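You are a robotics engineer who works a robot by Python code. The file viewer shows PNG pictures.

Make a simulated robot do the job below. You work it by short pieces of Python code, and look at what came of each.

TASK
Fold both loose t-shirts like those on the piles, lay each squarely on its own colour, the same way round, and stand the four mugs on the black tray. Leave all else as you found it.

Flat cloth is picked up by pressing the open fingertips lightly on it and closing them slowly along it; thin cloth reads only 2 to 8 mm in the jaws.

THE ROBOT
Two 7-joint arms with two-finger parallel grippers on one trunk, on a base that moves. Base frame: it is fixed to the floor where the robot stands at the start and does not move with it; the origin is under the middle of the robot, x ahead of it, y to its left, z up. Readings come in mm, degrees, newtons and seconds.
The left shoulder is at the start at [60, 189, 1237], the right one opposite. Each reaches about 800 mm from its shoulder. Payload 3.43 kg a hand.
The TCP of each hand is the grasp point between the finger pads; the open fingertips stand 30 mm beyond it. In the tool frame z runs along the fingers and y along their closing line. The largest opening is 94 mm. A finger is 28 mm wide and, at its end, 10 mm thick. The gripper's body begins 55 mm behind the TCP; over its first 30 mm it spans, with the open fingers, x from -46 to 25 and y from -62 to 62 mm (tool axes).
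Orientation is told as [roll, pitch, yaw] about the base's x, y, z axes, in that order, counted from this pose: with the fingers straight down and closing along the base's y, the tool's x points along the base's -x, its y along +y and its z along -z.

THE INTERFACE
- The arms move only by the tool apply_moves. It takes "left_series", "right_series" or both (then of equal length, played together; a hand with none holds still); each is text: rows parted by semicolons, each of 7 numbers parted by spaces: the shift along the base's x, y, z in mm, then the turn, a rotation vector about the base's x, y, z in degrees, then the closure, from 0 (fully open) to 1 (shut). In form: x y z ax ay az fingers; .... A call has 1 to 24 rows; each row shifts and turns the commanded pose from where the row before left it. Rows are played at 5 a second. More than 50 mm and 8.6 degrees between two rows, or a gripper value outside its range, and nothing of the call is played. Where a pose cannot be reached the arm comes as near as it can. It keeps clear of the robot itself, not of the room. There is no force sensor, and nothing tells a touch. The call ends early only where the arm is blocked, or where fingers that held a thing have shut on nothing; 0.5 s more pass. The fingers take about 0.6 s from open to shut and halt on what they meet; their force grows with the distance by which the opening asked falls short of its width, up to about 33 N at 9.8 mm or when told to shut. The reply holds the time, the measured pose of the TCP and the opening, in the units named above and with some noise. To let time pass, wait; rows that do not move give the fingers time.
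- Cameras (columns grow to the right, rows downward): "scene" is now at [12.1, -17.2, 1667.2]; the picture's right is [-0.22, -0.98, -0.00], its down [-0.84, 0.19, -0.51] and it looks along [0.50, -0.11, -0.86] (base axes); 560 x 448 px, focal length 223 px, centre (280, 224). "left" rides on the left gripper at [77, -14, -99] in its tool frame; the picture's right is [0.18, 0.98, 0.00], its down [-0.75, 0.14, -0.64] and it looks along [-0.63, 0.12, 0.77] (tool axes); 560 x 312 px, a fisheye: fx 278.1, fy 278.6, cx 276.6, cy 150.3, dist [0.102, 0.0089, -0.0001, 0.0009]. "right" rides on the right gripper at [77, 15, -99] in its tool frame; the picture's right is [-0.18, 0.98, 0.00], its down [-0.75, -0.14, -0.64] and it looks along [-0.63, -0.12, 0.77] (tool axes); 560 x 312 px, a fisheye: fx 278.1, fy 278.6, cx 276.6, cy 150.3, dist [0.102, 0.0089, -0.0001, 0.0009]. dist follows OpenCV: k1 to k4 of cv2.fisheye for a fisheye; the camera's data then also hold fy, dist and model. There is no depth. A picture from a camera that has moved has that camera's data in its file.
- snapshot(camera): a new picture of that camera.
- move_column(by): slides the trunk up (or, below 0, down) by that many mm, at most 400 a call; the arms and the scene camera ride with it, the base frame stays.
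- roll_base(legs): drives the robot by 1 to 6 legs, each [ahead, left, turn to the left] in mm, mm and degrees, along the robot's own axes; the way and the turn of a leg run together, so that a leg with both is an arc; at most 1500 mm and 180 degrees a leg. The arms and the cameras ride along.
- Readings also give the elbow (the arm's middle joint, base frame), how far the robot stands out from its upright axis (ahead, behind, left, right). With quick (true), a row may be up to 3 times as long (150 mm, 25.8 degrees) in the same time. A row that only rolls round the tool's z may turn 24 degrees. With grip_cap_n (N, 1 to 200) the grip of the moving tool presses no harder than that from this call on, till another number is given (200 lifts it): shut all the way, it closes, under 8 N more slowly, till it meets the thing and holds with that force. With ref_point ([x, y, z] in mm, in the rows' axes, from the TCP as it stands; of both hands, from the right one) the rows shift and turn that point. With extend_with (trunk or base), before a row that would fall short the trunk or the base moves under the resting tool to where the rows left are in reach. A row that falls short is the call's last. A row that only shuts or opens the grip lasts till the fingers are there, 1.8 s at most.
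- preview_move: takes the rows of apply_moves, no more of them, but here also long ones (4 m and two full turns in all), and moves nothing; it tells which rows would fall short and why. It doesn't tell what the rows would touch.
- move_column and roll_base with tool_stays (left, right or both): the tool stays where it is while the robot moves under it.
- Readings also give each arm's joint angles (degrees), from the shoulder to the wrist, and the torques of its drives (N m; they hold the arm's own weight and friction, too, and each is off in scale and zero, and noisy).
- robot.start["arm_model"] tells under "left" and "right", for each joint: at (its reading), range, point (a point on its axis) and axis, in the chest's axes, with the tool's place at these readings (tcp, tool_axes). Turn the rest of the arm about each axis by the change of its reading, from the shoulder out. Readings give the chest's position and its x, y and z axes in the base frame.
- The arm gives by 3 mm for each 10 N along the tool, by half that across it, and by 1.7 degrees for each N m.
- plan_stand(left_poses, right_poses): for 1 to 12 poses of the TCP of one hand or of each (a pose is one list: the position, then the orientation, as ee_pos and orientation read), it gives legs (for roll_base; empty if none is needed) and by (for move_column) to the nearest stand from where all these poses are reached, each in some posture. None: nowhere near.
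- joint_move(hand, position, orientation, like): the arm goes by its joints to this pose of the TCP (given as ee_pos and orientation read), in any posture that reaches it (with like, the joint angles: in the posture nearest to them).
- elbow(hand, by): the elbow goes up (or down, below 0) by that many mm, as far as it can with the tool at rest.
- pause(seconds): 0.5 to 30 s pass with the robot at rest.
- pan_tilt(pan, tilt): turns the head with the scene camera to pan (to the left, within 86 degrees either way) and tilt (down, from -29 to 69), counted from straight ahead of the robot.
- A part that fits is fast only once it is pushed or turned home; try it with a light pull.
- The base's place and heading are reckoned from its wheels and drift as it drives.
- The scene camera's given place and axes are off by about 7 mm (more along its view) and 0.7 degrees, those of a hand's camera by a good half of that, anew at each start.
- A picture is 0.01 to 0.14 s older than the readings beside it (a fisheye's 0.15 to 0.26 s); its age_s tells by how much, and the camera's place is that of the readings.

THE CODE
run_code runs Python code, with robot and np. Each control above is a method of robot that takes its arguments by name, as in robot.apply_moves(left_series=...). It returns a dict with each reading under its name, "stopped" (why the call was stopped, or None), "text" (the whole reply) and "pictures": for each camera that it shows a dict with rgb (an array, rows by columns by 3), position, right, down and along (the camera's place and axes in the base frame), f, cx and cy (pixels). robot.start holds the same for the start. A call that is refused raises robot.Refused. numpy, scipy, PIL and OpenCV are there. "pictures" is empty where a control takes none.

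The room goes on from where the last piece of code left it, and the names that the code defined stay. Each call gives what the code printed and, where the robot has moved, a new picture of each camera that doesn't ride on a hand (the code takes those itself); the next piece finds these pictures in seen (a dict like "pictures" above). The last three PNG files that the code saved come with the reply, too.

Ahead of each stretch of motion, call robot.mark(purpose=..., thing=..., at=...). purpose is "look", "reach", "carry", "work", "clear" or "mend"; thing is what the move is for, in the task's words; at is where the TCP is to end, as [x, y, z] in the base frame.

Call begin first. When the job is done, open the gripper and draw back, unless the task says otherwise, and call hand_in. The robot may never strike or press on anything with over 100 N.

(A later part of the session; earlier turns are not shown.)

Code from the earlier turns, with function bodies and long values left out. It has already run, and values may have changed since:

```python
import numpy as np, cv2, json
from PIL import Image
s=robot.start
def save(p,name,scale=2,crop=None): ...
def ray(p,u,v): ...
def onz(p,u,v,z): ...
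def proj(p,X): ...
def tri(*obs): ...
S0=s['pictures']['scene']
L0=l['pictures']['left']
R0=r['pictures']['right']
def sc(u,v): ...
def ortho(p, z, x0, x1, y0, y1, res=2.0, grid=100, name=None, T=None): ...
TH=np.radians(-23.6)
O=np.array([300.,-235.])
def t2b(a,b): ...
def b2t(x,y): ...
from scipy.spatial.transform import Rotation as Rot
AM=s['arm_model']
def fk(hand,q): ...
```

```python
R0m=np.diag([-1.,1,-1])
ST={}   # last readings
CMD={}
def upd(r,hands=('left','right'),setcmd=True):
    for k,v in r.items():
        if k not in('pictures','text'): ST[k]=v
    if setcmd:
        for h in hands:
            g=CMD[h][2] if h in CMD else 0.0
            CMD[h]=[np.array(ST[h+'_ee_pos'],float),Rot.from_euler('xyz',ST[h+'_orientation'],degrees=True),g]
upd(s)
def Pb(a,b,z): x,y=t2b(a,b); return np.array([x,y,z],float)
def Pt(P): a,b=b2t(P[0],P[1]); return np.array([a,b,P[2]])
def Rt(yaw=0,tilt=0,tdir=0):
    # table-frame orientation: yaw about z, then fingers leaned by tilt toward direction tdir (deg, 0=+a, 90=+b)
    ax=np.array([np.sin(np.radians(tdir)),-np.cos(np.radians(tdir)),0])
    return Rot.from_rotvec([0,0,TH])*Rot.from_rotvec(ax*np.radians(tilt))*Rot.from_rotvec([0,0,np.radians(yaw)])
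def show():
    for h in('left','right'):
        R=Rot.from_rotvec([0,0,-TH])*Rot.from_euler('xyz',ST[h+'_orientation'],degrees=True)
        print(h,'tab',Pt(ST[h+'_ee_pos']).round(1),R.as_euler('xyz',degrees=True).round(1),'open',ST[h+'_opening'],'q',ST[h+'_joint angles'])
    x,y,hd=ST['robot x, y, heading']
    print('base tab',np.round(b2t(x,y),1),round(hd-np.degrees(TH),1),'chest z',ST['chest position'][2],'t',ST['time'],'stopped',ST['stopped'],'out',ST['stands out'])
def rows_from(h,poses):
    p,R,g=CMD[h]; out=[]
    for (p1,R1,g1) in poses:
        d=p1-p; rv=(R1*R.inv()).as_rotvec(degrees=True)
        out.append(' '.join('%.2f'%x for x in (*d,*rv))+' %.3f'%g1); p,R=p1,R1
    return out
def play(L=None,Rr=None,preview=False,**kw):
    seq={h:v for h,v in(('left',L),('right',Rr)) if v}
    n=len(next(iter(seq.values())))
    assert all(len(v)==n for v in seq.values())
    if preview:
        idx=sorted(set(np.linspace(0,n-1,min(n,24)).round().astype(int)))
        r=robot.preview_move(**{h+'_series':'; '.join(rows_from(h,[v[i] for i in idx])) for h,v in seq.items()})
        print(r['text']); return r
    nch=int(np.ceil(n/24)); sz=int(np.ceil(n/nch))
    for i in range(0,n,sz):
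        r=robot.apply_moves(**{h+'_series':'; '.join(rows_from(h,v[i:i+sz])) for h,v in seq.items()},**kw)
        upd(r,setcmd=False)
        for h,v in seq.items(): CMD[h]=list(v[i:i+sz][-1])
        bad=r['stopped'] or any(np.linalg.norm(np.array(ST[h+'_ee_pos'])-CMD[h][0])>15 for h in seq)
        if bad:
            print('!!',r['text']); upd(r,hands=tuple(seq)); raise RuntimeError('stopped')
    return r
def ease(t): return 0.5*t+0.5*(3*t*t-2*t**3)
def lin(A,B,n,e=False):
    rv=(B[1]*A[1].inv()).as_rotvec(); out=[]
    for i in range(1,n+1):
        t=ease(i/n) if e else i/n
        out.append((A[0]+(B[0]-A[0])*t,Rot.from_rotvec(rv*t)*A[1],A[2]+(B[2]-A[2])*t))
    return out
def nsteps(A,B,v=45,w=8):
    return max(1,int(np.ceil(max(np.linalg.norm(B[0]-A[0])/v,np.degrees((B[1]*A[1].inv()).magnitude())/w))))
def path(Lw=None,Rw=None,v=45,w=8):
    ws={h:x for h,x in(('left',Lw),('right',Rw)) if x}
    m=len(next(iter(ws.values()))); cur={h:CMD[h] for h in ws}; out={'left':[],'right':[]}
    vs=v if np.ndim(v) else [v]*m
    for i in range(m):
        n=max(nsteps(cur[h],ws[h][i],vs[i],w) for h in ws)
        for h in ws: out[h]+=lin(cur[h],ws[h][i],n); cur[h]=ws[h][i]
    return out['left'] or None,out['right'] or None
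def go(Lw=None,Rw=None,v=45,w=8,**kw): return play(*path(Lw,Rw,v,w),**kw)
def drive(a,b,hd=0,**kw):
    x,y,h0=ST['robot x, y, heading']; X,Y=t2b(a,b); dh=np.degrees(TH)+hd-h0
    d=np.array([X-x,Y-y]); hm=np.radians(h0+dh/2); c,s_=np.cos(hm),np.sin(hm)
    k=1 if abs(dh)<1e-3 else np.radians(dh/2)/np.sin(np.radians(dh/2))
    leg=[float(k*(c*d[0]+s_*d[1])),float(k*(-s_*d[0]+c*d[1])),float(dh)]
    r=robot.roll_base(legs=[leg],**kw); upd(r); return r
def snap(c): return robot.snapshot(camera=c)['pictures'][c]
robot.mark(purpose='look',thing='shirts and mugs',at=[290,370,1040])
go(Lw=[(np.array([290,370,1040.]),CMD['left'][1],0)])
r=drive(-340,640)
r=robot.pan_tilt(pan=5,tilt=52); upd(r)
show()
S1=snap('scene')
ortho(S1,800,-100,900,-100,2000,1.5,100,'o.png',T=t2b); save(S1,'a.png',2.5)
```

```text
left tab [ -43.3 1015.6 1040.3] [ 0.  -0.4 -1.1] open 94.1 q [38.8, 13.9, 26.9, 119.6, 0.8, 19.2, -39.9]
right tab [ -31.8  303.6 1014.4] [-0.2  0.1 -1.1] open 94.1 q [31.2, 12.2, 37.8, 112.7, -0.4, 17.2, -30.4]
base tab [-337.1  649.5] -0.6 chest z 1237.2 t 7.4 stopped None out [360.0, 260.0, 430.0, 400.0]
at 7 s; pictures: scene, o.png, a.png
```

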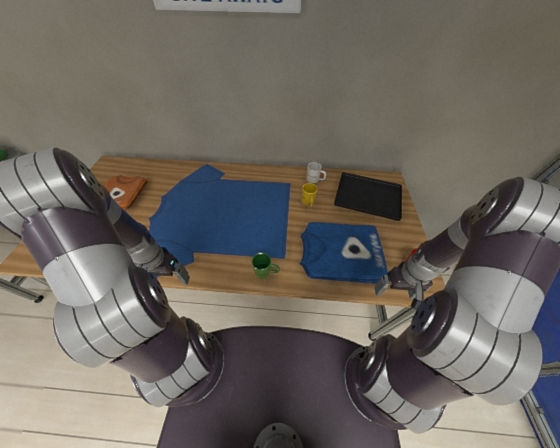

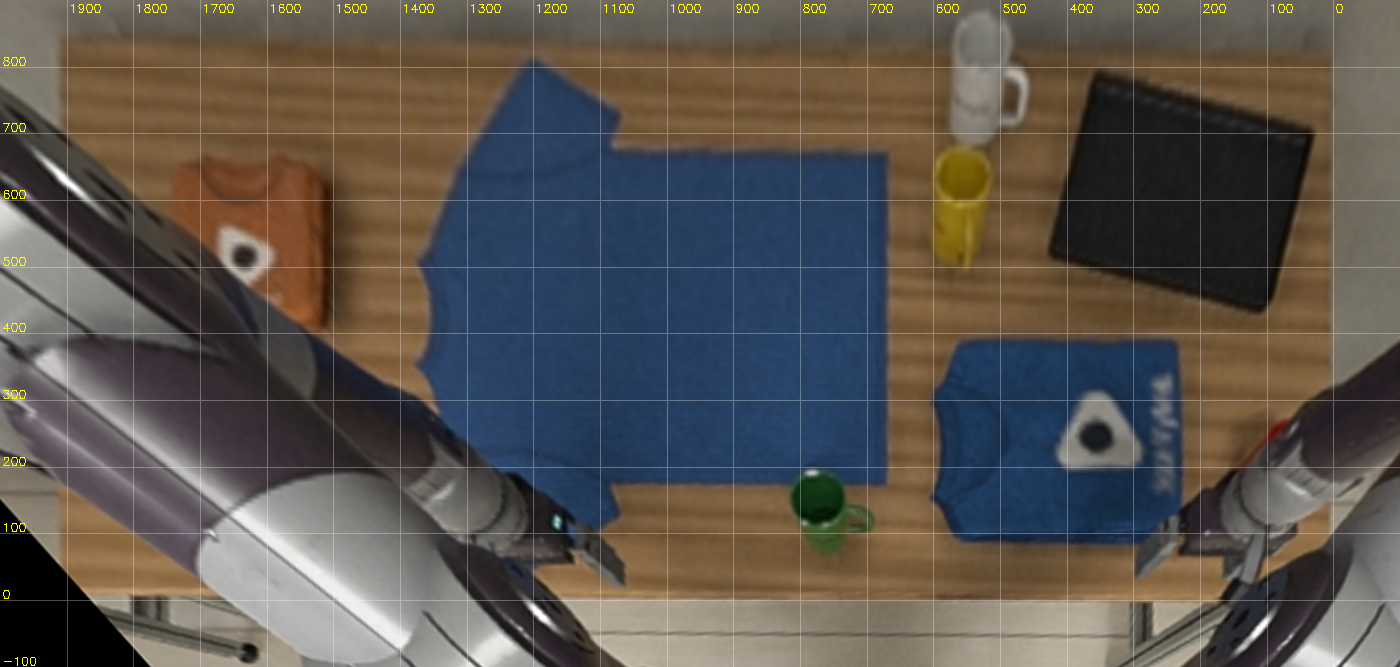

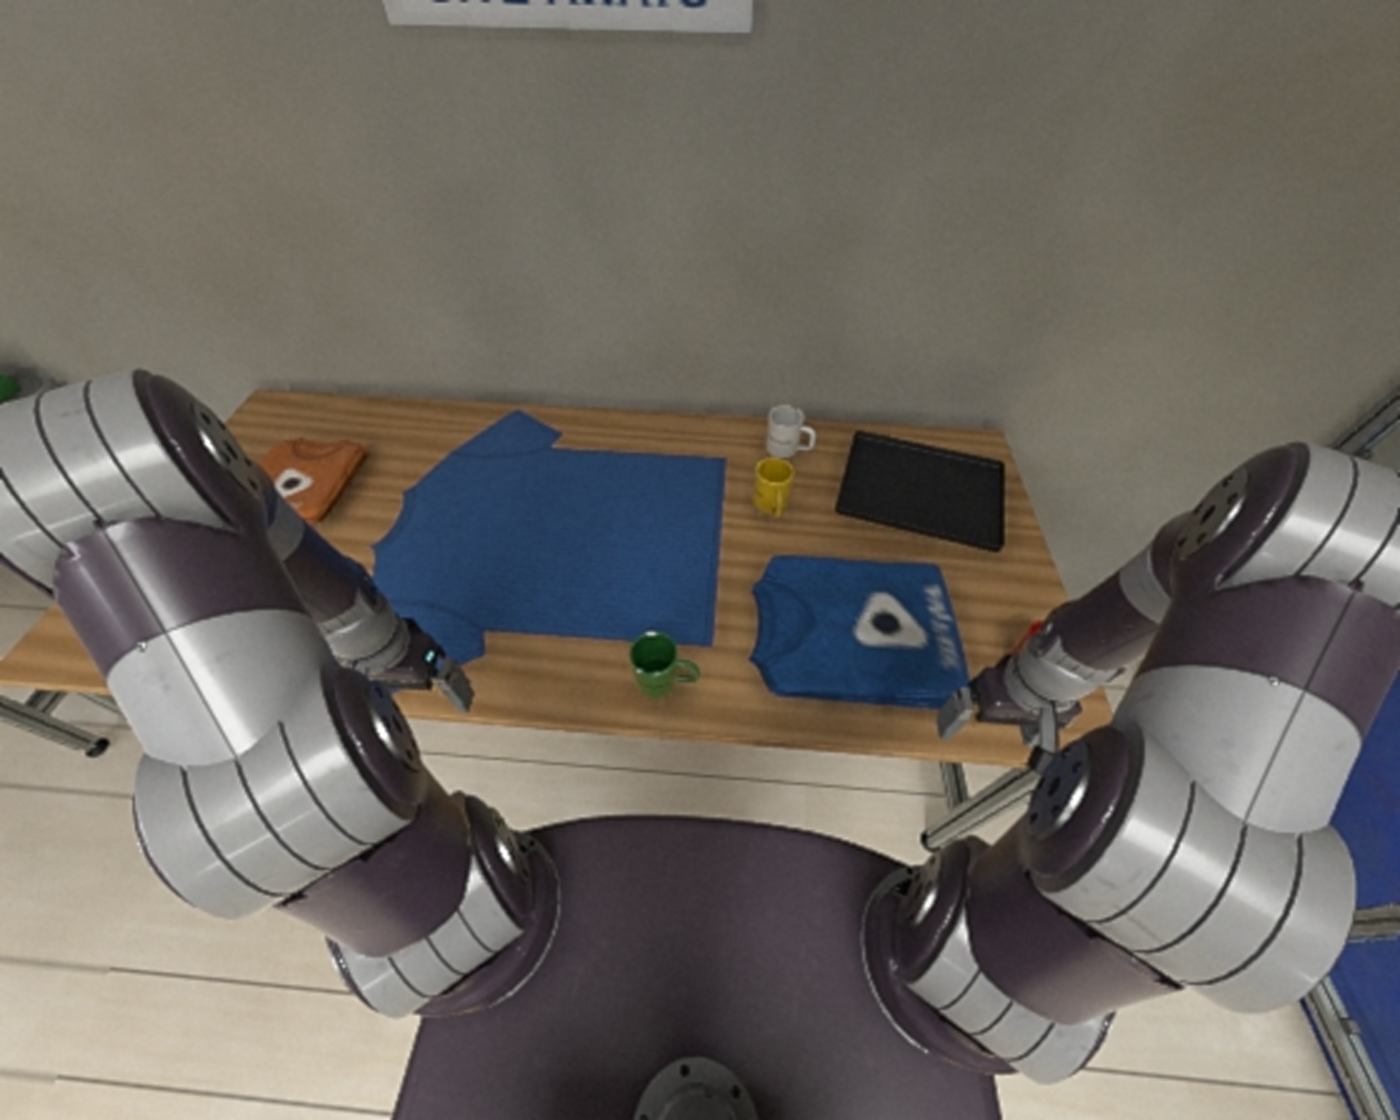

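```python
def snapavg(c,n=4):
    ps=[snap(c) for _ in range(n)]; p=dict(ps[-1])
    p['rgb']=np.mean([q['rgb'].astype(float) for q in ps],0).round().astype(np.uint8)
    for k in('position','right','down','along'): p[k]=np.mean([q[k] for q in ps],0)
    return p
S1=snapavg('scene');L1=snapavg('left');R1=snapavg('right')
save(L1,'l.png');save(R1,'r.png');save(S1,'a.png',5,(140,150,420,310))
```

```text
at 7 s; pictures: l.png, r.png, a.png
```

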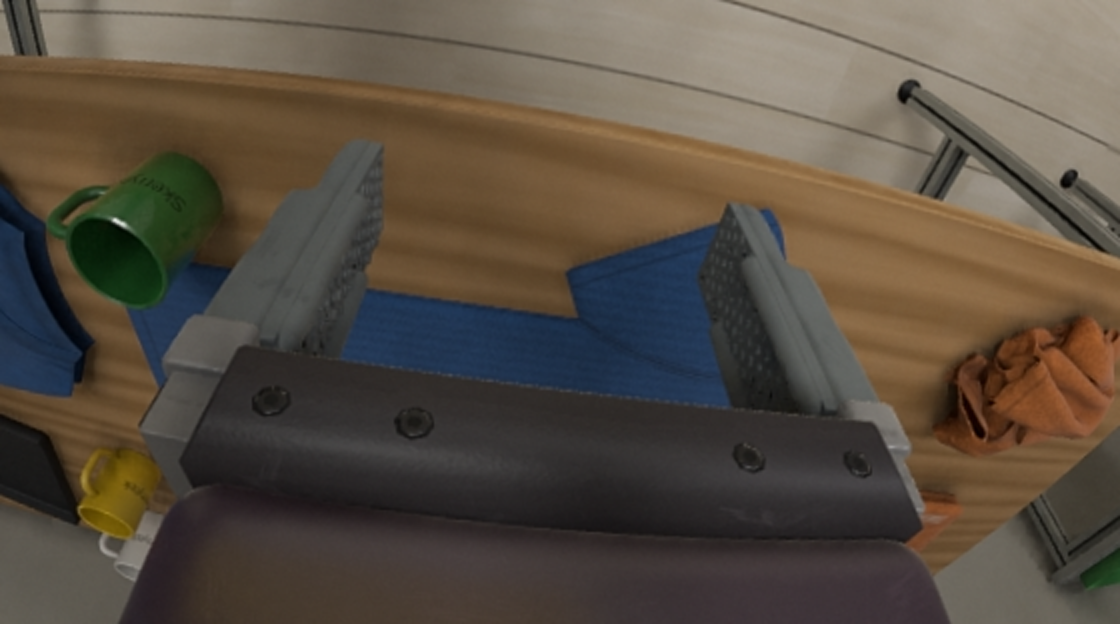

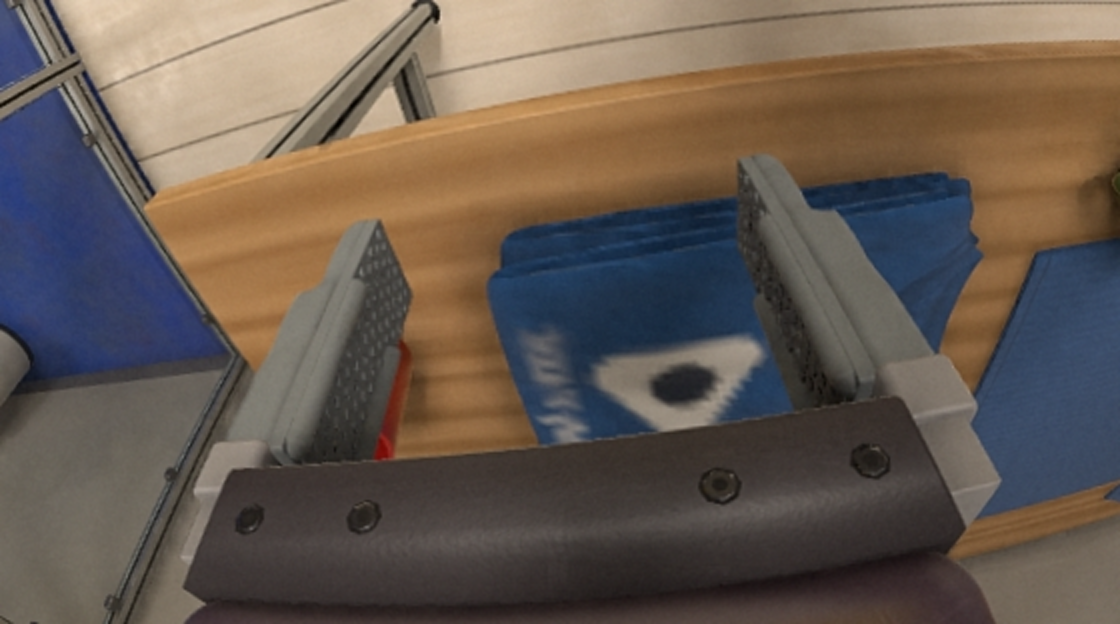

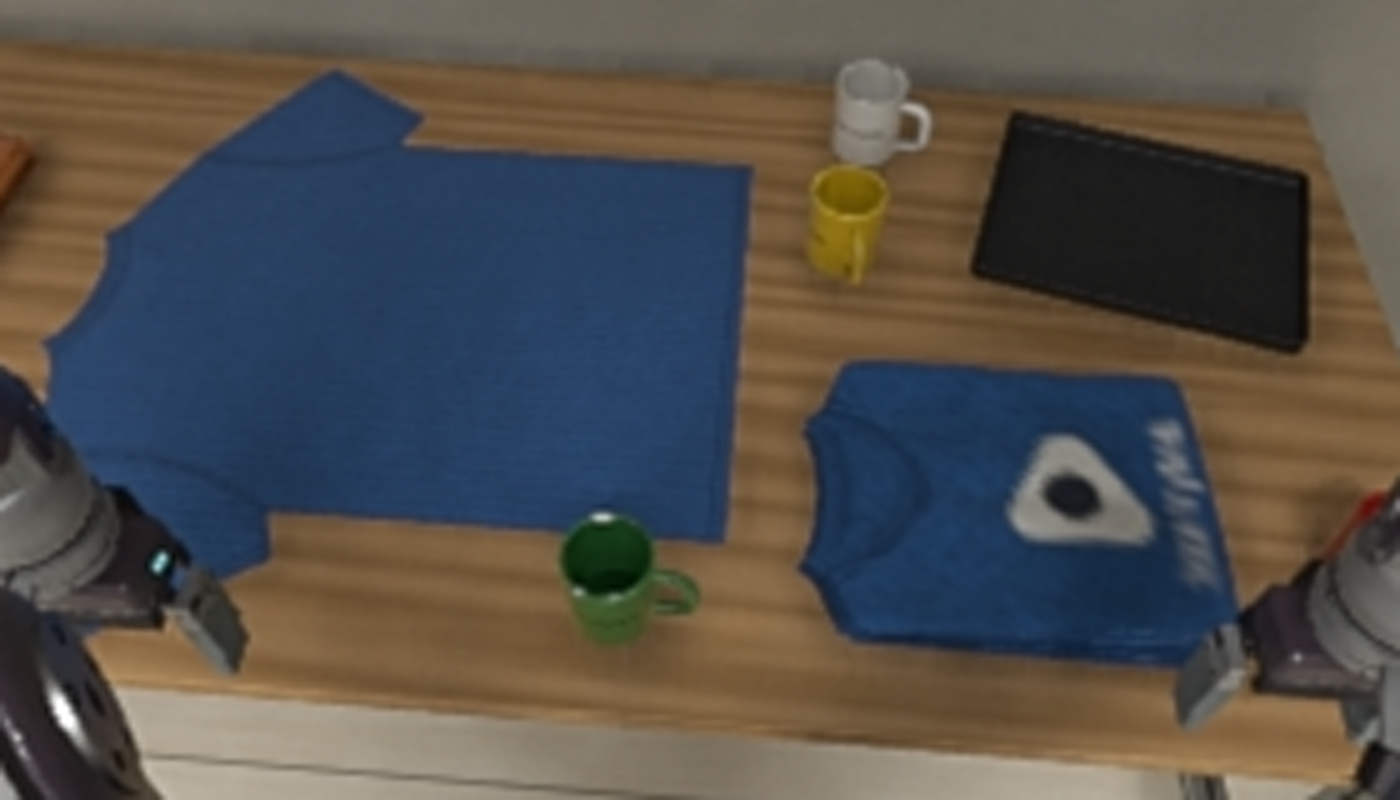

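```python
def s1(u,v): return (S1,140+u/5-0.4,150+v/5-0.4)
def h(p,u,v): return (p,u/2-0.25,v/2-0.25)
F={'sleeve low':[s1(270,557),h(L1,566,271)],
'armpit':[s1(266,512),h(L1,579,318),sc(400,444)],
'hem near':[s1(724,541),h(R1,1036,252)],
'far tip':[s1(337,69),sc(568,128)],
'far low':[s1(424,118),sc(622,168)],
'neck near':[s1(46,343),sc(284,317)],
'print':[s1(1072,494),h(R1,683,385),h(L0,502,334)],
'green rim':[s1(607,553),h(L1,112,261)],
'yellow rim':[s1(849,189),h(L1,108,514),sc(886,240)],
'white rim':[s1(872,80),sc(945,160)],
'tray nl':[s1(974,270),sc(993,315),h(L1,47,434)],
'tray fr':[s1(1309,174),sc(1290,266)],
'tray nr':[s1(1304,349),sc(1217,397)],
'tray fl':[s1(1014,113),sc(1080,198)],
'corner':[sc(1268,722),h(R1,146,207),h(R0,725,0)],
}
for k,v in F.items():
    X,e=tri(*v); print(k,Pt(X).round(1),e)
```

```text
sleeve low [ 109.5 1051.3  833.8] [2.9, 2.9]
armpit [ 155.4 1070.8  825.5] [4.7, 2.0, 3.6]
hem near [180.4 670.9 792.1] [0.8, 0.8]
far tip [ 763.7 1177.7  833.3] [4.1, 4.1]
far low [ 695.4 1056.9  824.6] [1.7, 1.7]
neck near [ 320.1 1344.8  830.1] [7.0, 7.0]
print [239.2 357.9 815.9] [3.1, 4.3, 1.5]
green rim [ 98.9 759.  898.1] [3.4, 3.4]
yellow rim [526.9 564.6 894.1] [7.9, 13.6, 5.7]
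white rim [707.2 541.5 898.5] [2.4, 2.4]
tray nl [505.2 427.2 812.6] [4.6, 5.0, 9.6]
tray fr [667.8  48.6 829.2] [2.0, 2.0]
tray nr [417.1 114.3 823.3] [0.9, 0.9]
tray fl [757.4 364.5 824.7] [0.6, 0.6]
corner [  4.2  -4.5 800.6] [8.3, 4.5, 5.3]
at 7 s; pictures: none, as the robot has not moved
```

```python
from scipy.optimize import least_squares
def corr(p,c,dp=None):
    # c: rotvec(deg) and shift (mm) in camera axes; dp: odometry correction (dx,dy,dth) about the camera's place
    A=np.stack([p['right'],p['down'],p['along']],1)
    A2=A@Rot.from_rotvec(c[:3],degrees=True).as_matrix(); pos=np.array(p['position'])+A@c[3:]
    if dp is not None:
        Rz=Rot.from_rotvec([0,0,dp[2]],degrees=True).as_matrix(); o=np.array([*p['base'][:2],0])
        A2=Rz@A2; pos=Rz@(pos-o)+o+np.array([dp[0],dp[1],0])
    q=dict(p); q.update(position=pos,right=A2[:,0],down=A2[:,1],along=A2[:,2]); return q
for p,c,st in((S0,'scene',0),(L0,'left',0),(R0,'right',0),(S1,'scene',1),(L1,'left',1),(R1,'right',1)):
    p['cam']=c;p['st']=st;p['base']=s['robot x, y, heading'] if st==0 else ST['robot x, y, heading']
PL={'sleeve low':2,'armpit':2,'hem near':2,'far tip':2,'far low':2,'neck near':2,'corner':0}
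CI={'scene':0,'left':1,'right':2}
def BA(F,PL,nst,zprior=None,extra=None):
    keys=list(F); X0=np.array([tri(*F[k])[0] for k in keys])
    def res(x):
        C=x[:18].reshape(3,6); D=x[18:18+3*nst].reshape(nst,3); zt=x[18+3*nst]; X=x[19+3*nst:].reshape(-1,3); out=[]
        for k,Xk in zip(keys,X):
            for p,u,v in F[k]:
                q=corr(p,C[CI[p['cam']]],D[p['st']])
                out+=list((proj(q,Xk)-[u,v])/(0.5 if p['cam']=='scene' else 1.2))
            if k in PL: out.append((Xk[2]-zt-PL[k])/1.5)
        out+=list(C[0]/[.45,.45,.45,4,4,6])+list(C[1]/[.35,.35,.35,3,3,3])+list(C[2]/[.35,.35,.35,3,3,3])
        out+=list(D[-1]*100)
        for i in range(nst-1): out+=list((D[i]-D[i+1])/[8,8,0.6])
        if zprior: out.append((zt-zprior[0])/zprior[1])
        if extra: out+=extra(C,zt)
        return np.array(out)
    x0=np.r_[np.zeros(18+3*nst),800,X0.ravel()]
    r=least_squares(res,x0,loss='soft_l1',f_scale=2); x=r.x
    cov=np.linalg.inv(r.jac.T@r.jac)
    print('cost',r.cost,'zt',x[18+3*nst],'+-',np.sqrt(cov[18+3*nst,18+3*nst])); print(x[:18].reshape(3,6).round(2)); print(x[18:18+3*nst].round(2))
    for k,Xk in zip(keys,x[19+3*nst:].reshape(-1,3)): print(k,Pt(Xk).round(1))
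    return x[:18].reshape(3,6),x[18+3*nst]
CC,ZT=BA(F,PL,2)
```

```text
cost 8.194057403518418 zt 798.9084825739917 +- 4.329185191820096
[[-0.15  0.53  0.32  3.51  0.36  0.5 ]
 [-0.07 -0.05 -0.5   1.14 -0.5  -0.82]
 [-0.02 -0.09 -0.08  0.12  0.68  1.36]]
[-1.64  4.33 -0.52 -0.    0.    0.  ]
sleeve low [ 130.  1055.6  801. ]
armpit [ 175.7 1074.1  800.7]
hem near [172.7 659.  801. ]
far tip [ 806.5 1178.3  801. ]
far low [ 724.9 1049.   800.8]
neck near [ 349.9 1353.2  800.9]
print [225.3 352.3 829.9]
green rim [105.1 750.  890. ]
yellow rim [543.  550.7 884.1]
white rim [723.3 522.4 883.2]
tray nl [518.  410.9 802.6]
tray fr [671.8  24.4 819. ]
tray nr [416.9  95.2 816.2]
tray fl [770.7 342.1 810. ]
corner [  2.   -9.7 798.9]
at 7 s; pictures: none, as the robot has not moved
```

```python
_snapavg=snapavg
def pic(c,n=3):
    p=_snapavg(c,n); p['cam']=c; p['base']=list(ST['robot x, y, heading']); q=corr(p,CC[CI[c]]); q['raw']=p; return q
def circ(p,c,r,im=None,scale=2,col=(255,0,255)):
    t=np.linspace(0,2*np.pi,60); P=np.array([Pb(c[0]+r*np.cos(x),c[1]+r*np.sin(x),c[2]) for x in t])
    if im is None: im=cv2.resize(p['rgb'],None,fx=scale,fy=scale,interpolation=cv2.INTER_CUBIC)
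    uv=(proj(p,P)+0.5)*scale-0.5
    cv2.polylines(im,[np.round(uv*16).astype(np.int32)],True,col,1,cv2.LINE_AA,4); return im
def W(a,b,z,R,g): return (Pb(a,b,z),R,g)
Rg=Rt(70)
robot.mark(purpose='reach',thing='green mug',at=list(Pb(105,750,868)))
go(Rw=[W(105,750,965,Rg,0)],preview=True)
go(Rw=[W(105,750,965,Rg,0)]); show()
R2=pic('right')
im=circ(R2,(105,750,890),38); circ(R2,(105,750,800),35,im); Image.fromarray(im).save('r.png')
```

```text
every row is in reach
left tab [ -43.2 1016.8 1039.9] [ 0.  -0.4 -1.1] open 94.1 q [38.8, 13.8, 26.9, 119.8, 0.8, 19.2, -39.9]
right tab [104.3 750.6 964.7] [ 0.2 -0.1 69.9] open 94.1 q [-37.9, 49.3, 22.3, 68.9, 0.4, 39.3, -33.1]
base tab [-337.1  649.5] -0.6 chest z 1237.0 t 10.6 stopped None out [500.0, 260.0, 430.0, 280.0]
at 11 s; pictures: scene, r.png
```

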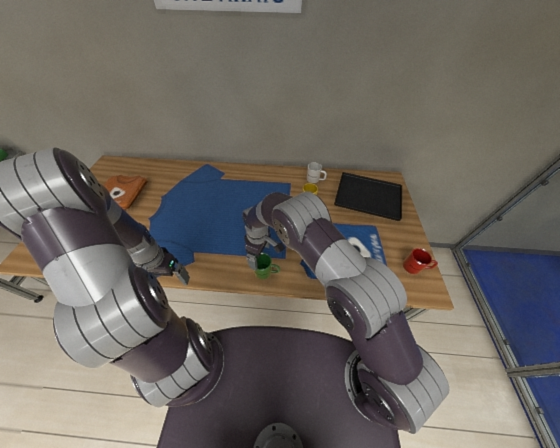

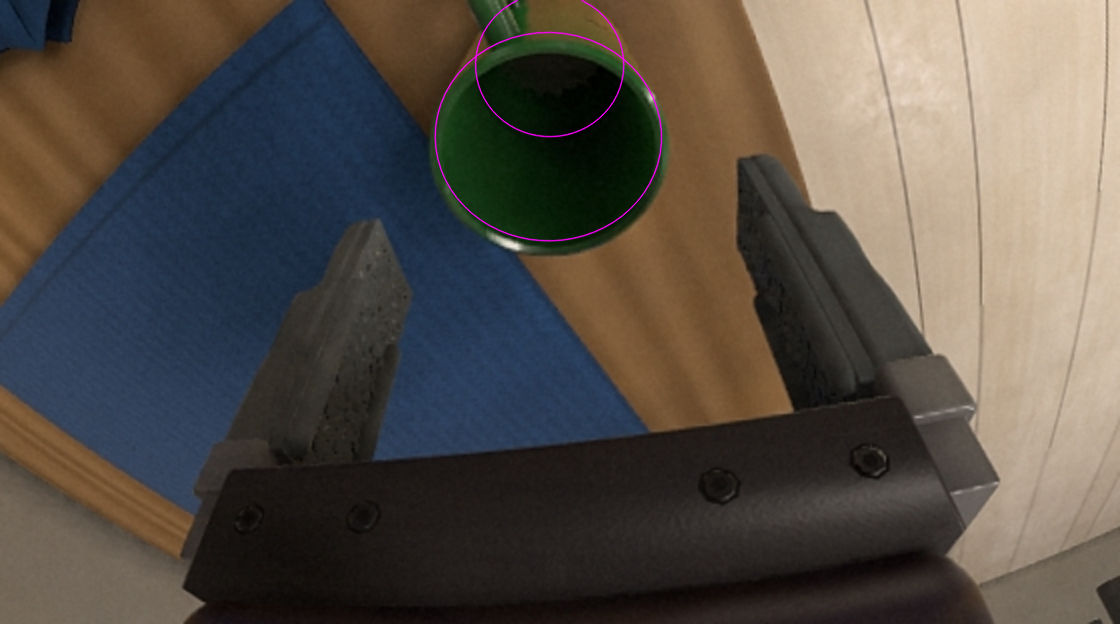

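```python
go(Rw=[W(105.5,752,869,Rg,0)],v=25)
play(Rr=[W(105.5,752,869,Rg,1)],grip_cap_n=25); show()
if 70<ST['right_opening']<88:
    robot.mark(purpose='carry',thing='green mug',at=list(Pb(564,304,873)))
    go(Rw=[W(105.5,752,920,Rg,1),W(150,520,1010,Rt(62),1)],v=[25,45]); show()
    S2=pic('scene'); R3=pic('right'); save(R3,'r.png')
```

```text
left tab [ -43.3 1016.6 1040.1] [ 0.  -0.4 -1.1] open 94.1 q [38.8, 13.7, 26.9, 119.8, 0.8, 19.2, -39.9]
right tab [103.7 751.7 869.2] [ 0.  0. 70.] open 78.2 q [-38.1, 63.8, 22.8, 59.9, 0.0, 33.3, -32.6]
base tab [-337.1  649.5] -0.6 chest z 1237.0 t 13.0 stopped None out [490.0, 260.0, 430.0, 280.0]
left tab [ -43.2 1015.8 1040.1] [ 0.  -0.4 -1.1] open 94.1 q [39.0, 13.8, 26.9, 119.8, 0.9, 19.2, -40.2]
right tab [ 148.7  518.6 1010.4] [ 0.  -0.1 62. ] open 78.2 q [-8.7, 33.8, 27.3, 83.1, 0.2, 35.6, -54.1]
base tab [-337.1  649.5] -0.6 chest z 1236.9 t 15.3 stopped None out [540.0, 260.0, 430.0, 260.0]
at 15 s; pictures: scene, r.png
```

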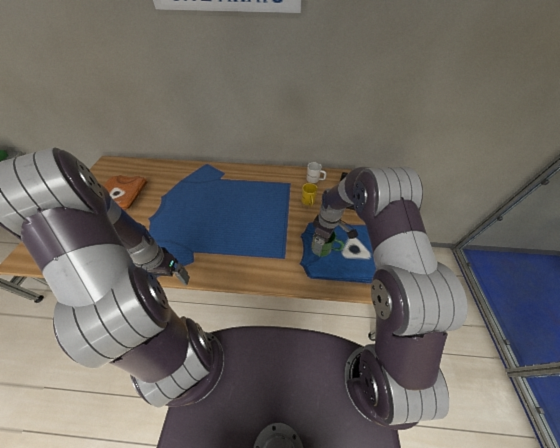

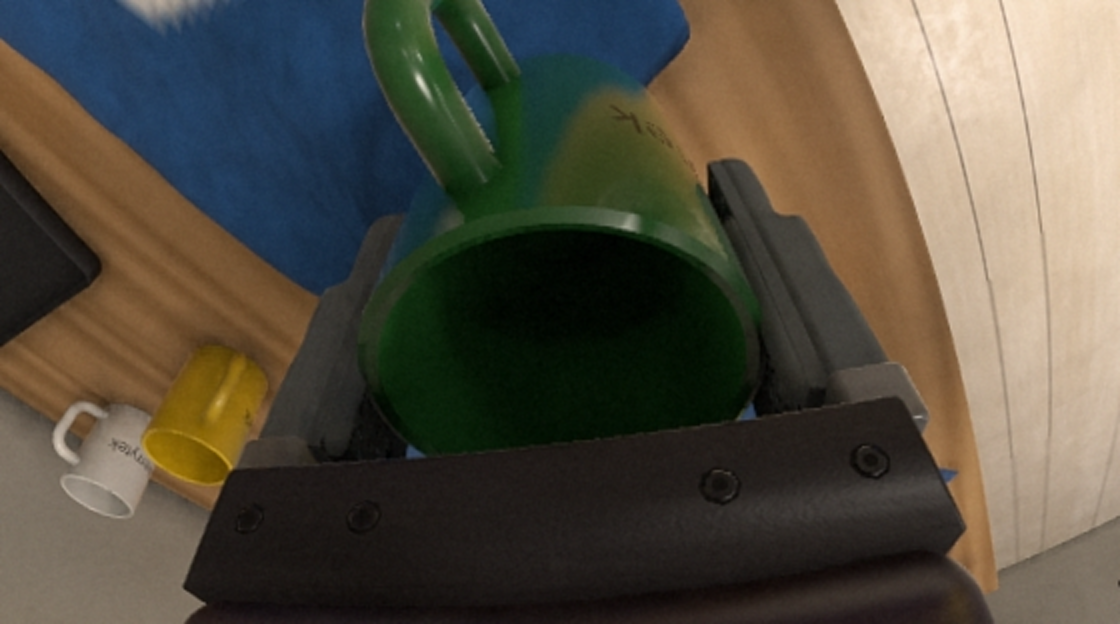

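```python
t0=ST['time']
r=drive(-25,570); show(); print(ST['time']-t0); print(r['text'][:300])
S2=pic('scene'); R3=pic('right'); save(R3,'r.png')
ortho(S2,801,100,900,-100,1500,1.25,100,'o.png',T=t2b);
ortho(R3,815,300,900,-100,700,1,100,'o2.png',T=t2b);
```

```text
left tab [ 271.   945.7 1039.8] [ 0.  -0.3  0.1] open 94.1 q [38.9, 13.8, 26.9, 119.7, 0.8, 19.2, -40.0]
right tab [ 472.8  452.9 1009.6] [ 0.   0.  63.1] open 78.2 q [-8.8, 33.9, 27.2, 83.0, 0.1, 35.7, -54.0]
base tab [-18.9 568.9] 0.5 chest z 1237.0 t 17.9 stopped None out [540.0, 260.0, 430.0, 260.0]
2.599999999999998
time: 17.9
left_ee_pos: [926.9, 523.1, 1039.8]
left_orientation: [0.0, -0.3, -23.5]
left_opening: 94.1
left_joint angles: [38.9, 13.8, 26.9, 119.7, 0.8, 19.2, -40.0]
left_joint torques: [0.99, -14.27, -7.93, -0.82, 0.42, 0.09, 0.09]
left_elbow: [804.1, 491.0, 1489.1]
right_ee_pos: [914.6, -9.3, 1009
at 18 s; pictures: scene, r.png, o.png, o2.png
```

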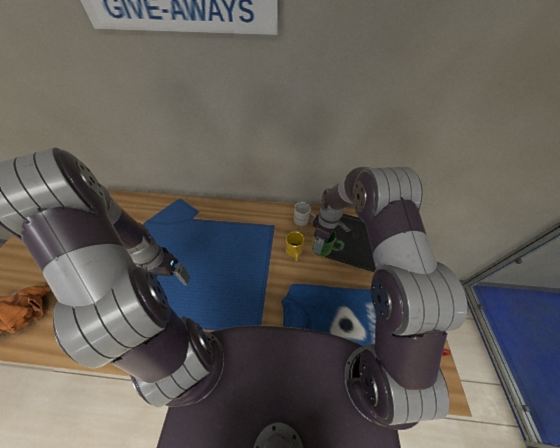

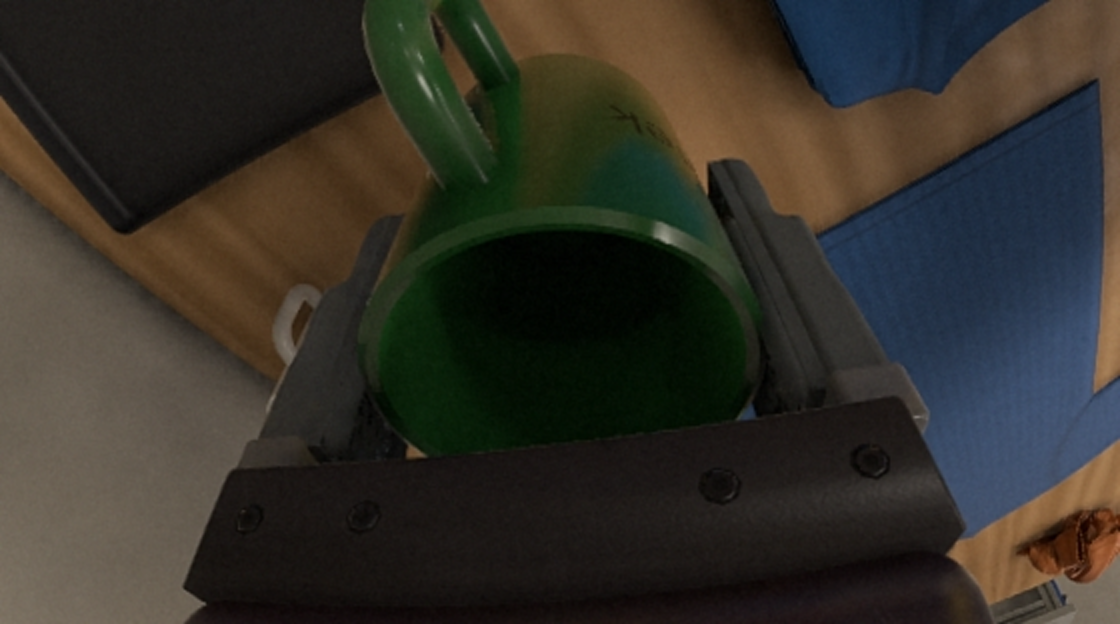

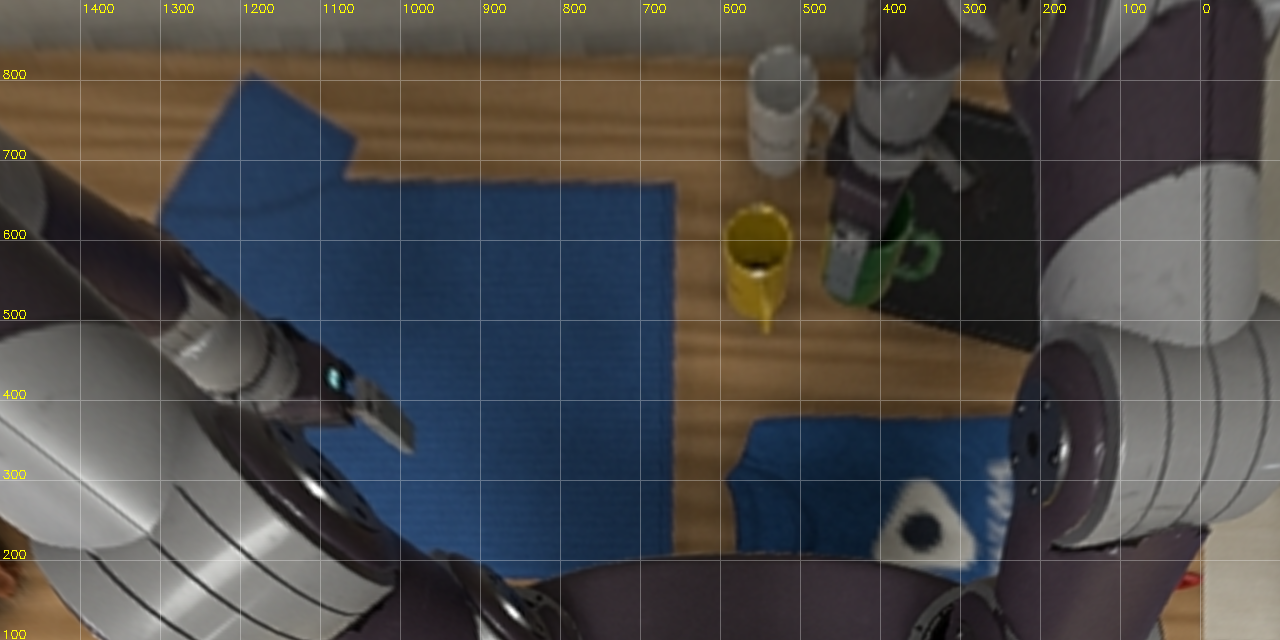

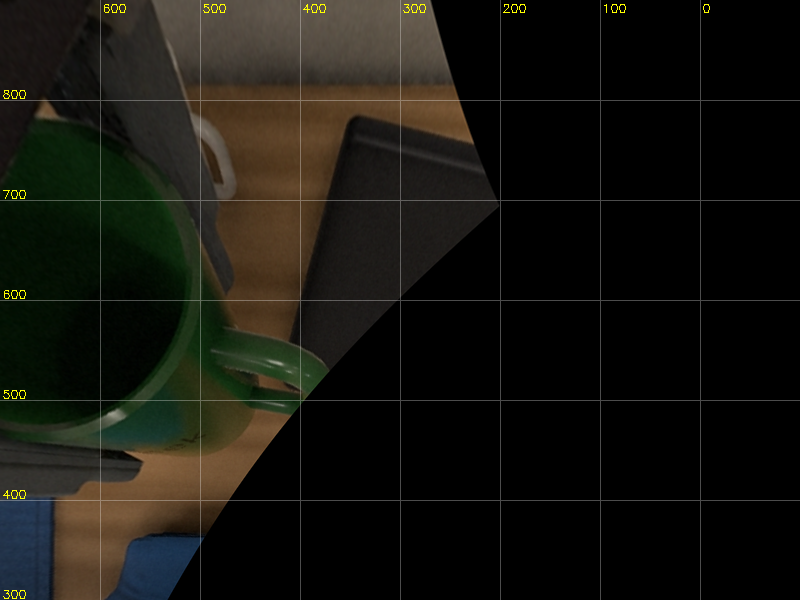

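```python
Rp=Rt(55)
go(Rw=[W(560,320,935,Rp,1),W(564,312,890,Rp,1),W(564,312,872,Rp,1)],v=[45,22,9],preview=True)
go(Rw=[W(560,320,935,Rp,1),W(564,312,890,Rp,1),W(564,312,872,Rp,1)],v=[45,22,9]); show(); print(ST['right_joint torques'])
R3=pic('right'); save(R3,'r.png')
```

```text
every row is in reach
left tab [ 269.4  945.5 1040.2] [ 0.  -0.4  0.1] open 94.1 q [39.0, 13.7, 26.9, 119.8, 0.9, 19.1, -40.2]
right tab [562.8 311.7 873.4] [-0.1  0.  55. ] open 78.2 q [8.3, 72.7, 16.0, 48.2, 0.0, 42.9, -63.0]
base tab [-18.9 569. ] 0.5 chest z 1237.1 t 20.1 stopped None out [630.0, 260.0, 430.0, 340.0]
[-0.54, -19.44, -8.88, -4.14, 0.03, 0.03, 0.0]
at 20 s; pictures: scene, r.png
```

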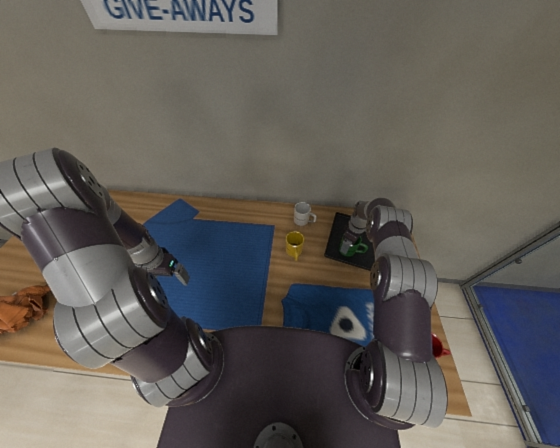

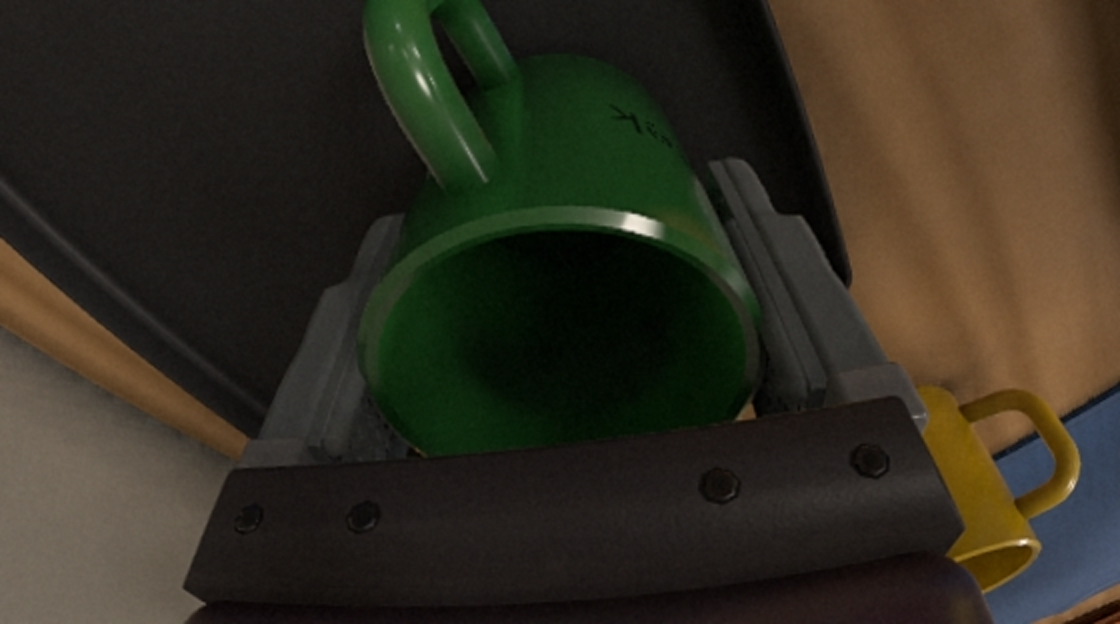

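```python
robot.mark(purpose='clear',thing='green mug',at=list(Pb(340,215,990)))
play(Rr=[W(564,312,872,Rp,0)],grip_cap_n=200)
Lh=CMD['left']
go(Lw=[(Lh[0],Rt(-15),0),W(300,950,990,Rt(-60),0)],Rw=[W(564,312,955,Rp,0),W(340,215,990,Rt(60),0)],v=[30,45])
robot.mark(purpose='reach',thing='loose blue t-shirt',at=list(Pb(-60,1305,990)))
drive(-385,925); show()
S3=pic('scene'); L3=pic('left'); R3=pic('right'); save(R3,'r.png'); save(L3,'l.png')
ortho(S3,801,-100,900,100,1700,1.25,100,'o.png',T=t2b);
```

```text
left tab [ -62.8 1296.3  990.4] [ -0.1   0.  -60.1] open 94.1 q [36.0, 24.1, 29.7, 110.9, 0.4, 15.3, -96.6]
right tab [-27.1 561.  990. ] [ 0.1 -0.1 59.8] open 94.1 q [30.4, 21.1, 37.8, 100.5, 0.4, 20.4, -90.5]
base tab [-384.   921.6] 0.1 chest z 1237.0 t 26.1 stopped None out [420.0, 260.0, 460.0, 440.0]
at 26 s; pictures: scene, r.png, l.png, o.png
```

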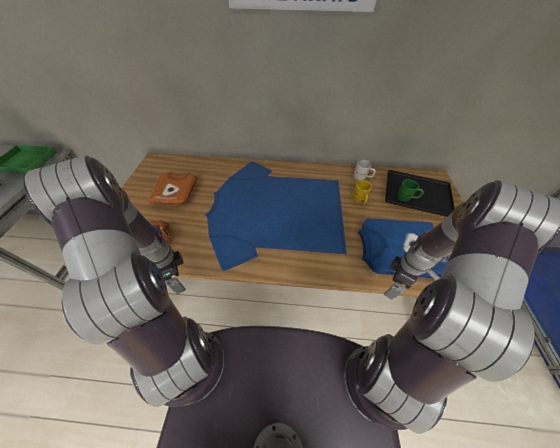

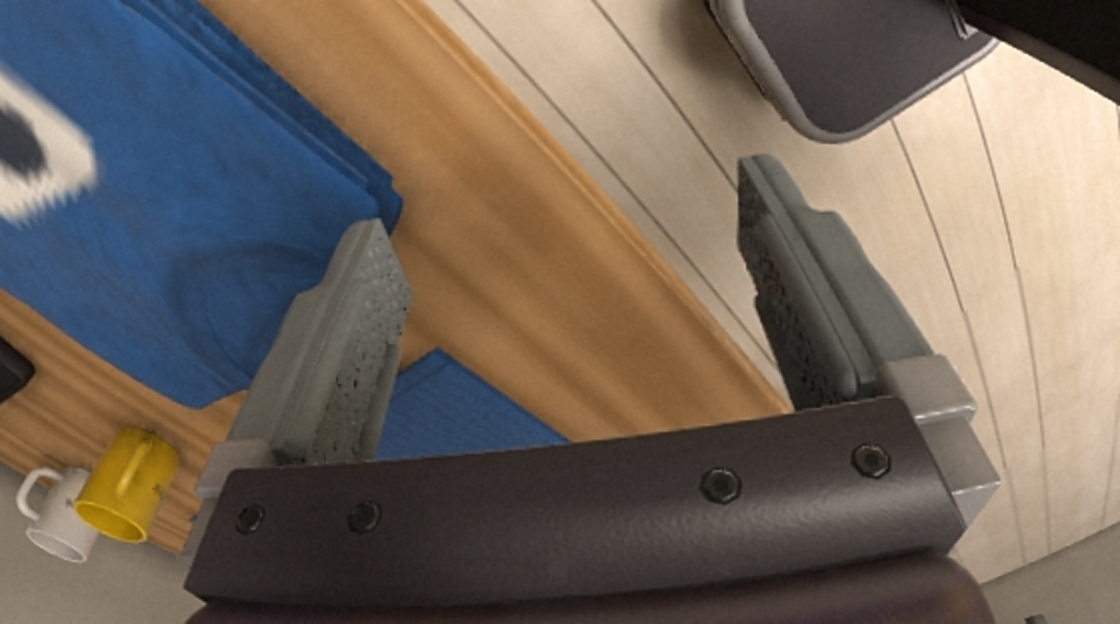

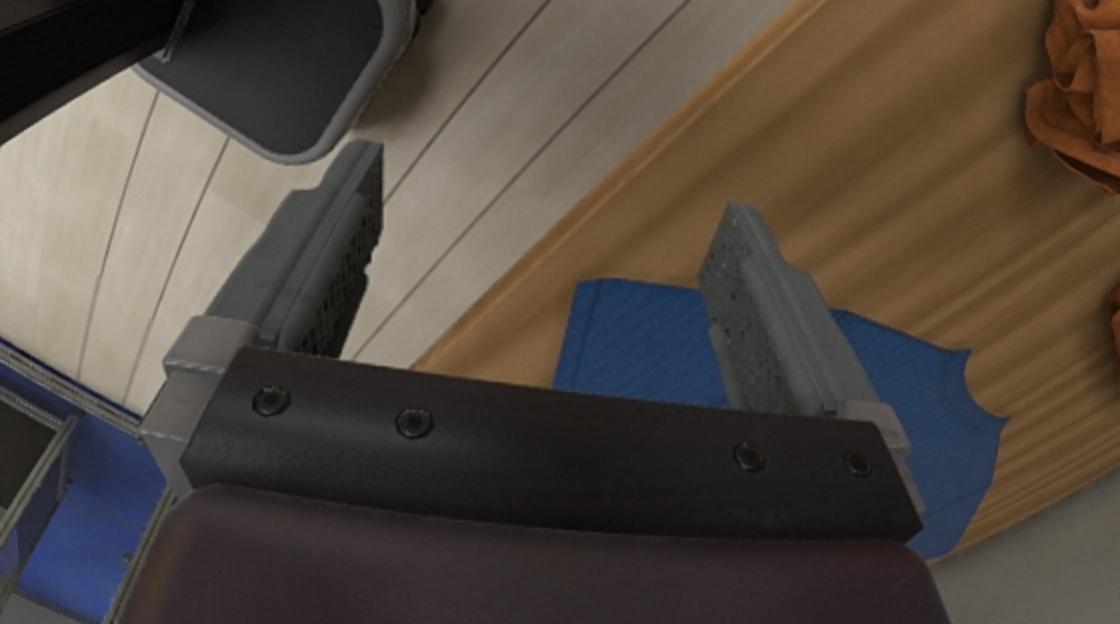

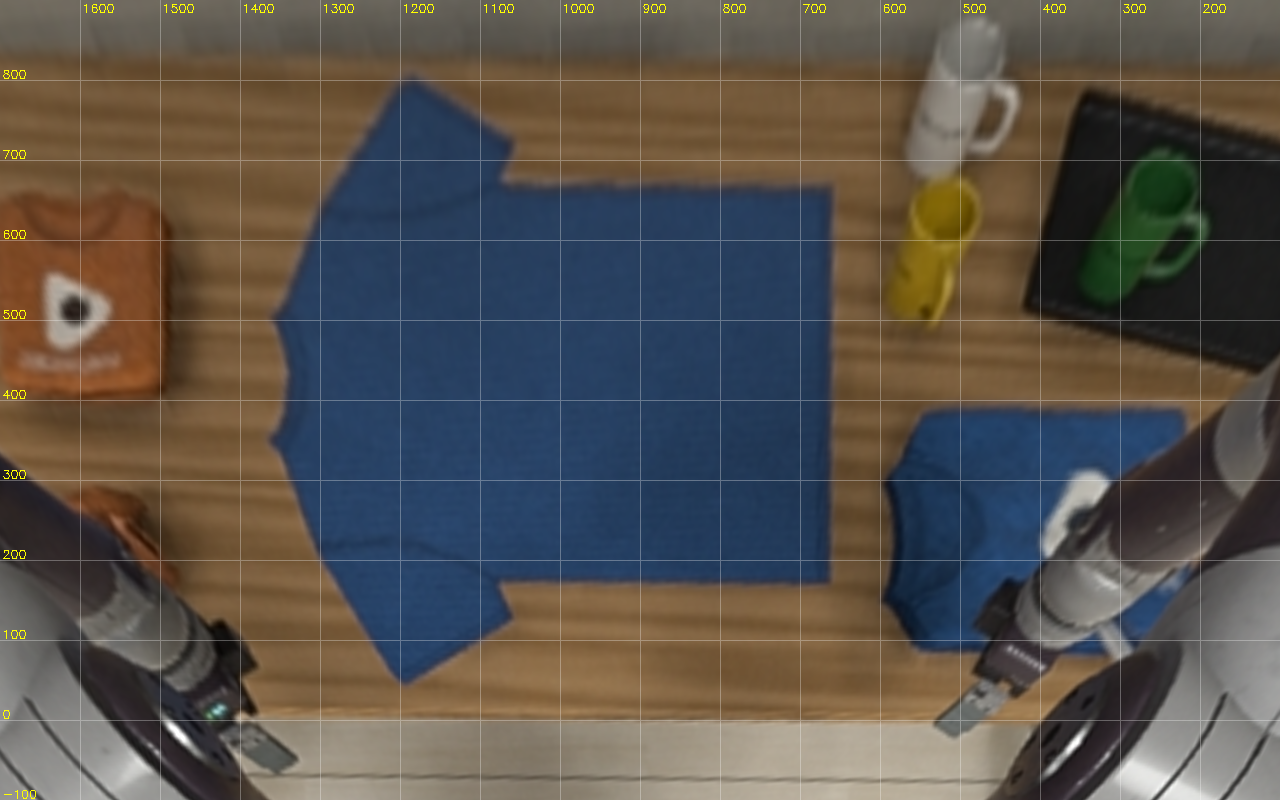

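```python
G40=1-40/94
RL=Rt(-90);RR=Rt(90)
robot.mark(purpose='reach',thing='loose blue t-shirt',at=list(Pb(75,1188,829)))
go(Lw=[W(75,1188,880,RL,G40)],Rw=[W(203,681,880,RR,G40)]); show()
L4=pic('left'); R4=pic('right'); save(R4,'r.png'); save(L4,'l.png')
print(ST['left_joint torques'],ST['right_joint torques'])
```

```text
left tab [  73.6 1187.9  879.8] [  0.1   0.1 -89.7] open 40.0 q [11.1, 51.5, 26.9, 84.3, -0.1, 17.1, -100.9]
right tab [202.9 681.6 880.5] [-0.1  0.  89.8] open 40.0 q [5.6, 71.9, 16.3, 47.6, 0.1, 43.9, -95.4]
base tab [-383.8  921.5] 0.1 chest z 1237.1 t 28.6 stopped None out [630.0, 260.0, 370.0, 340.0]
[0.64, -21.49, -9.57, -0.98, 0.34, 0.12, 0.13] [-0.52, -19.08, -9.42, -4.65, -0.01, 0.14, 0.03]
at 29 s; pictures: scene, r.png, l.png
```

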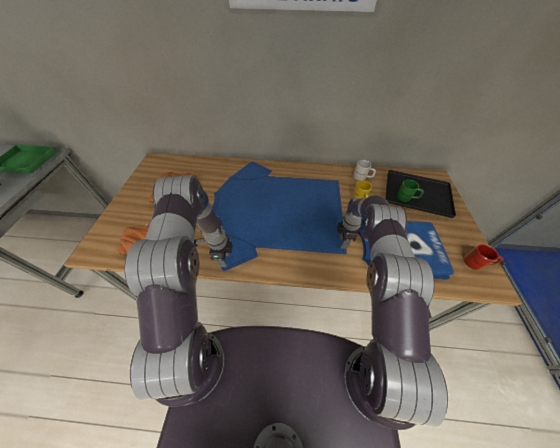

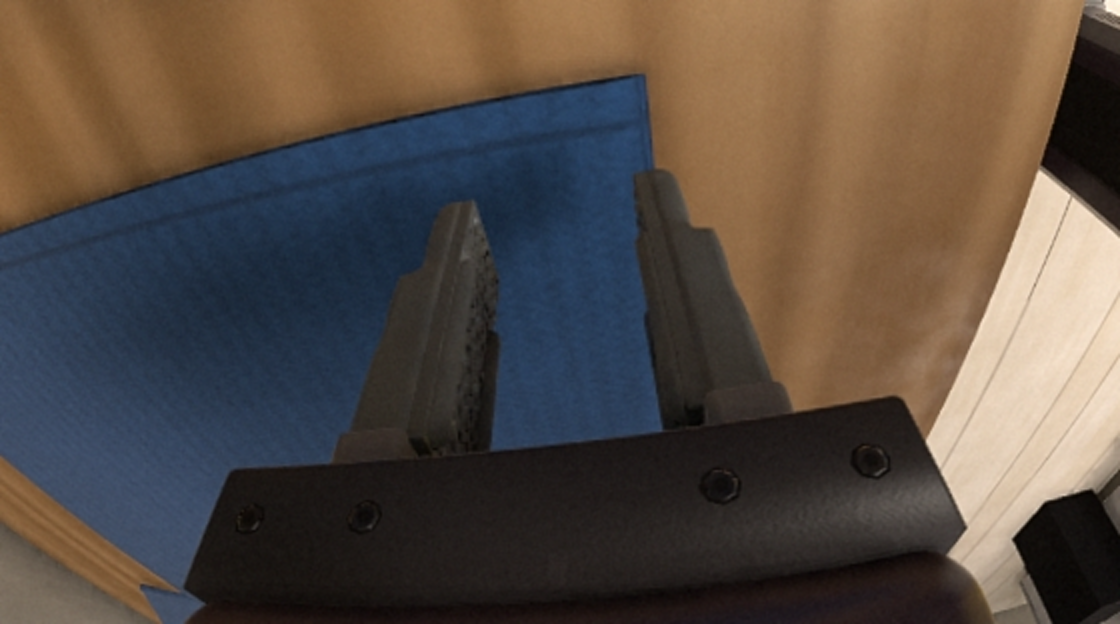

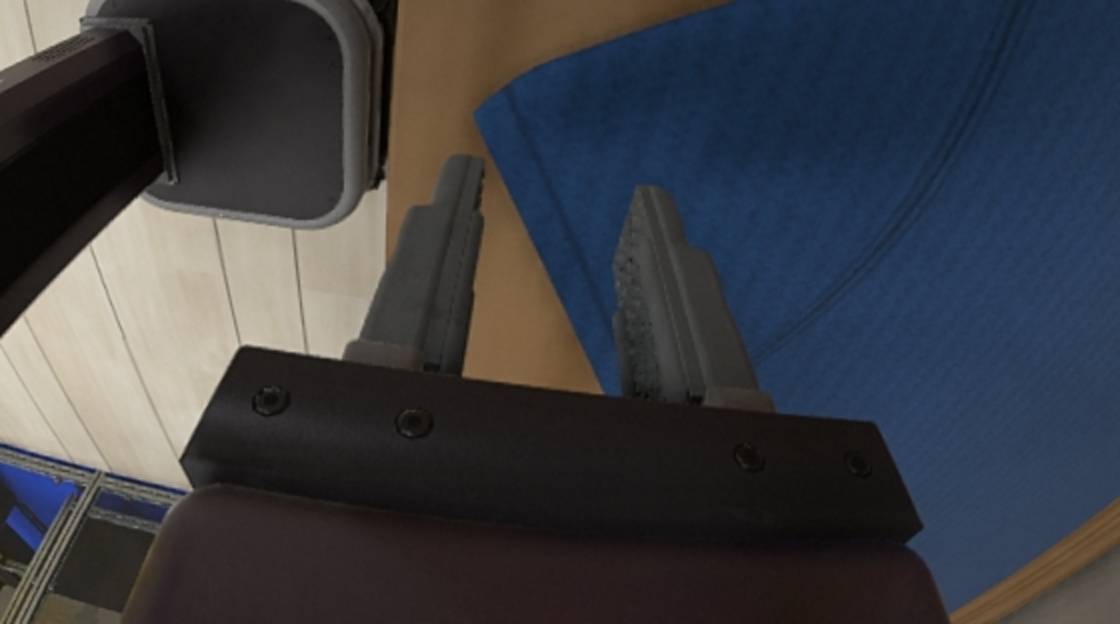

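```python
X,e=tri(h(R3,439,349),h(R4,642,74)); print(Pt(X),e, Pt(onz(*h(R4,642,74),801)))
X,e=tri(h(L3,578,282),h(L4,474,113)); print(Pt(X),e, Pt(onz(*h(L4,474,113),801)))
save(R4,'r.png',8,(260,20,360,90))
ortho(L4,801,0,300,1050,1350,0.5,50,'o.png',T=t2b);
# pile top outline
ortho(corr(S1,CC[0]),830,0,450,150,700,0.6,50,'o2.png',T=t2b);
```

```text
[170.10378334 662.72979629 804.7       ] [0.2, 0.2] [169.81910339 663.81321436 801.        ]
[  45.58448719 1194.77764648  800.5       ] [0.6, 0.6] [  45.48432055 1194.3199571   801.        ]
at 29 s; pictures: r.png, o.png, o2.png
```

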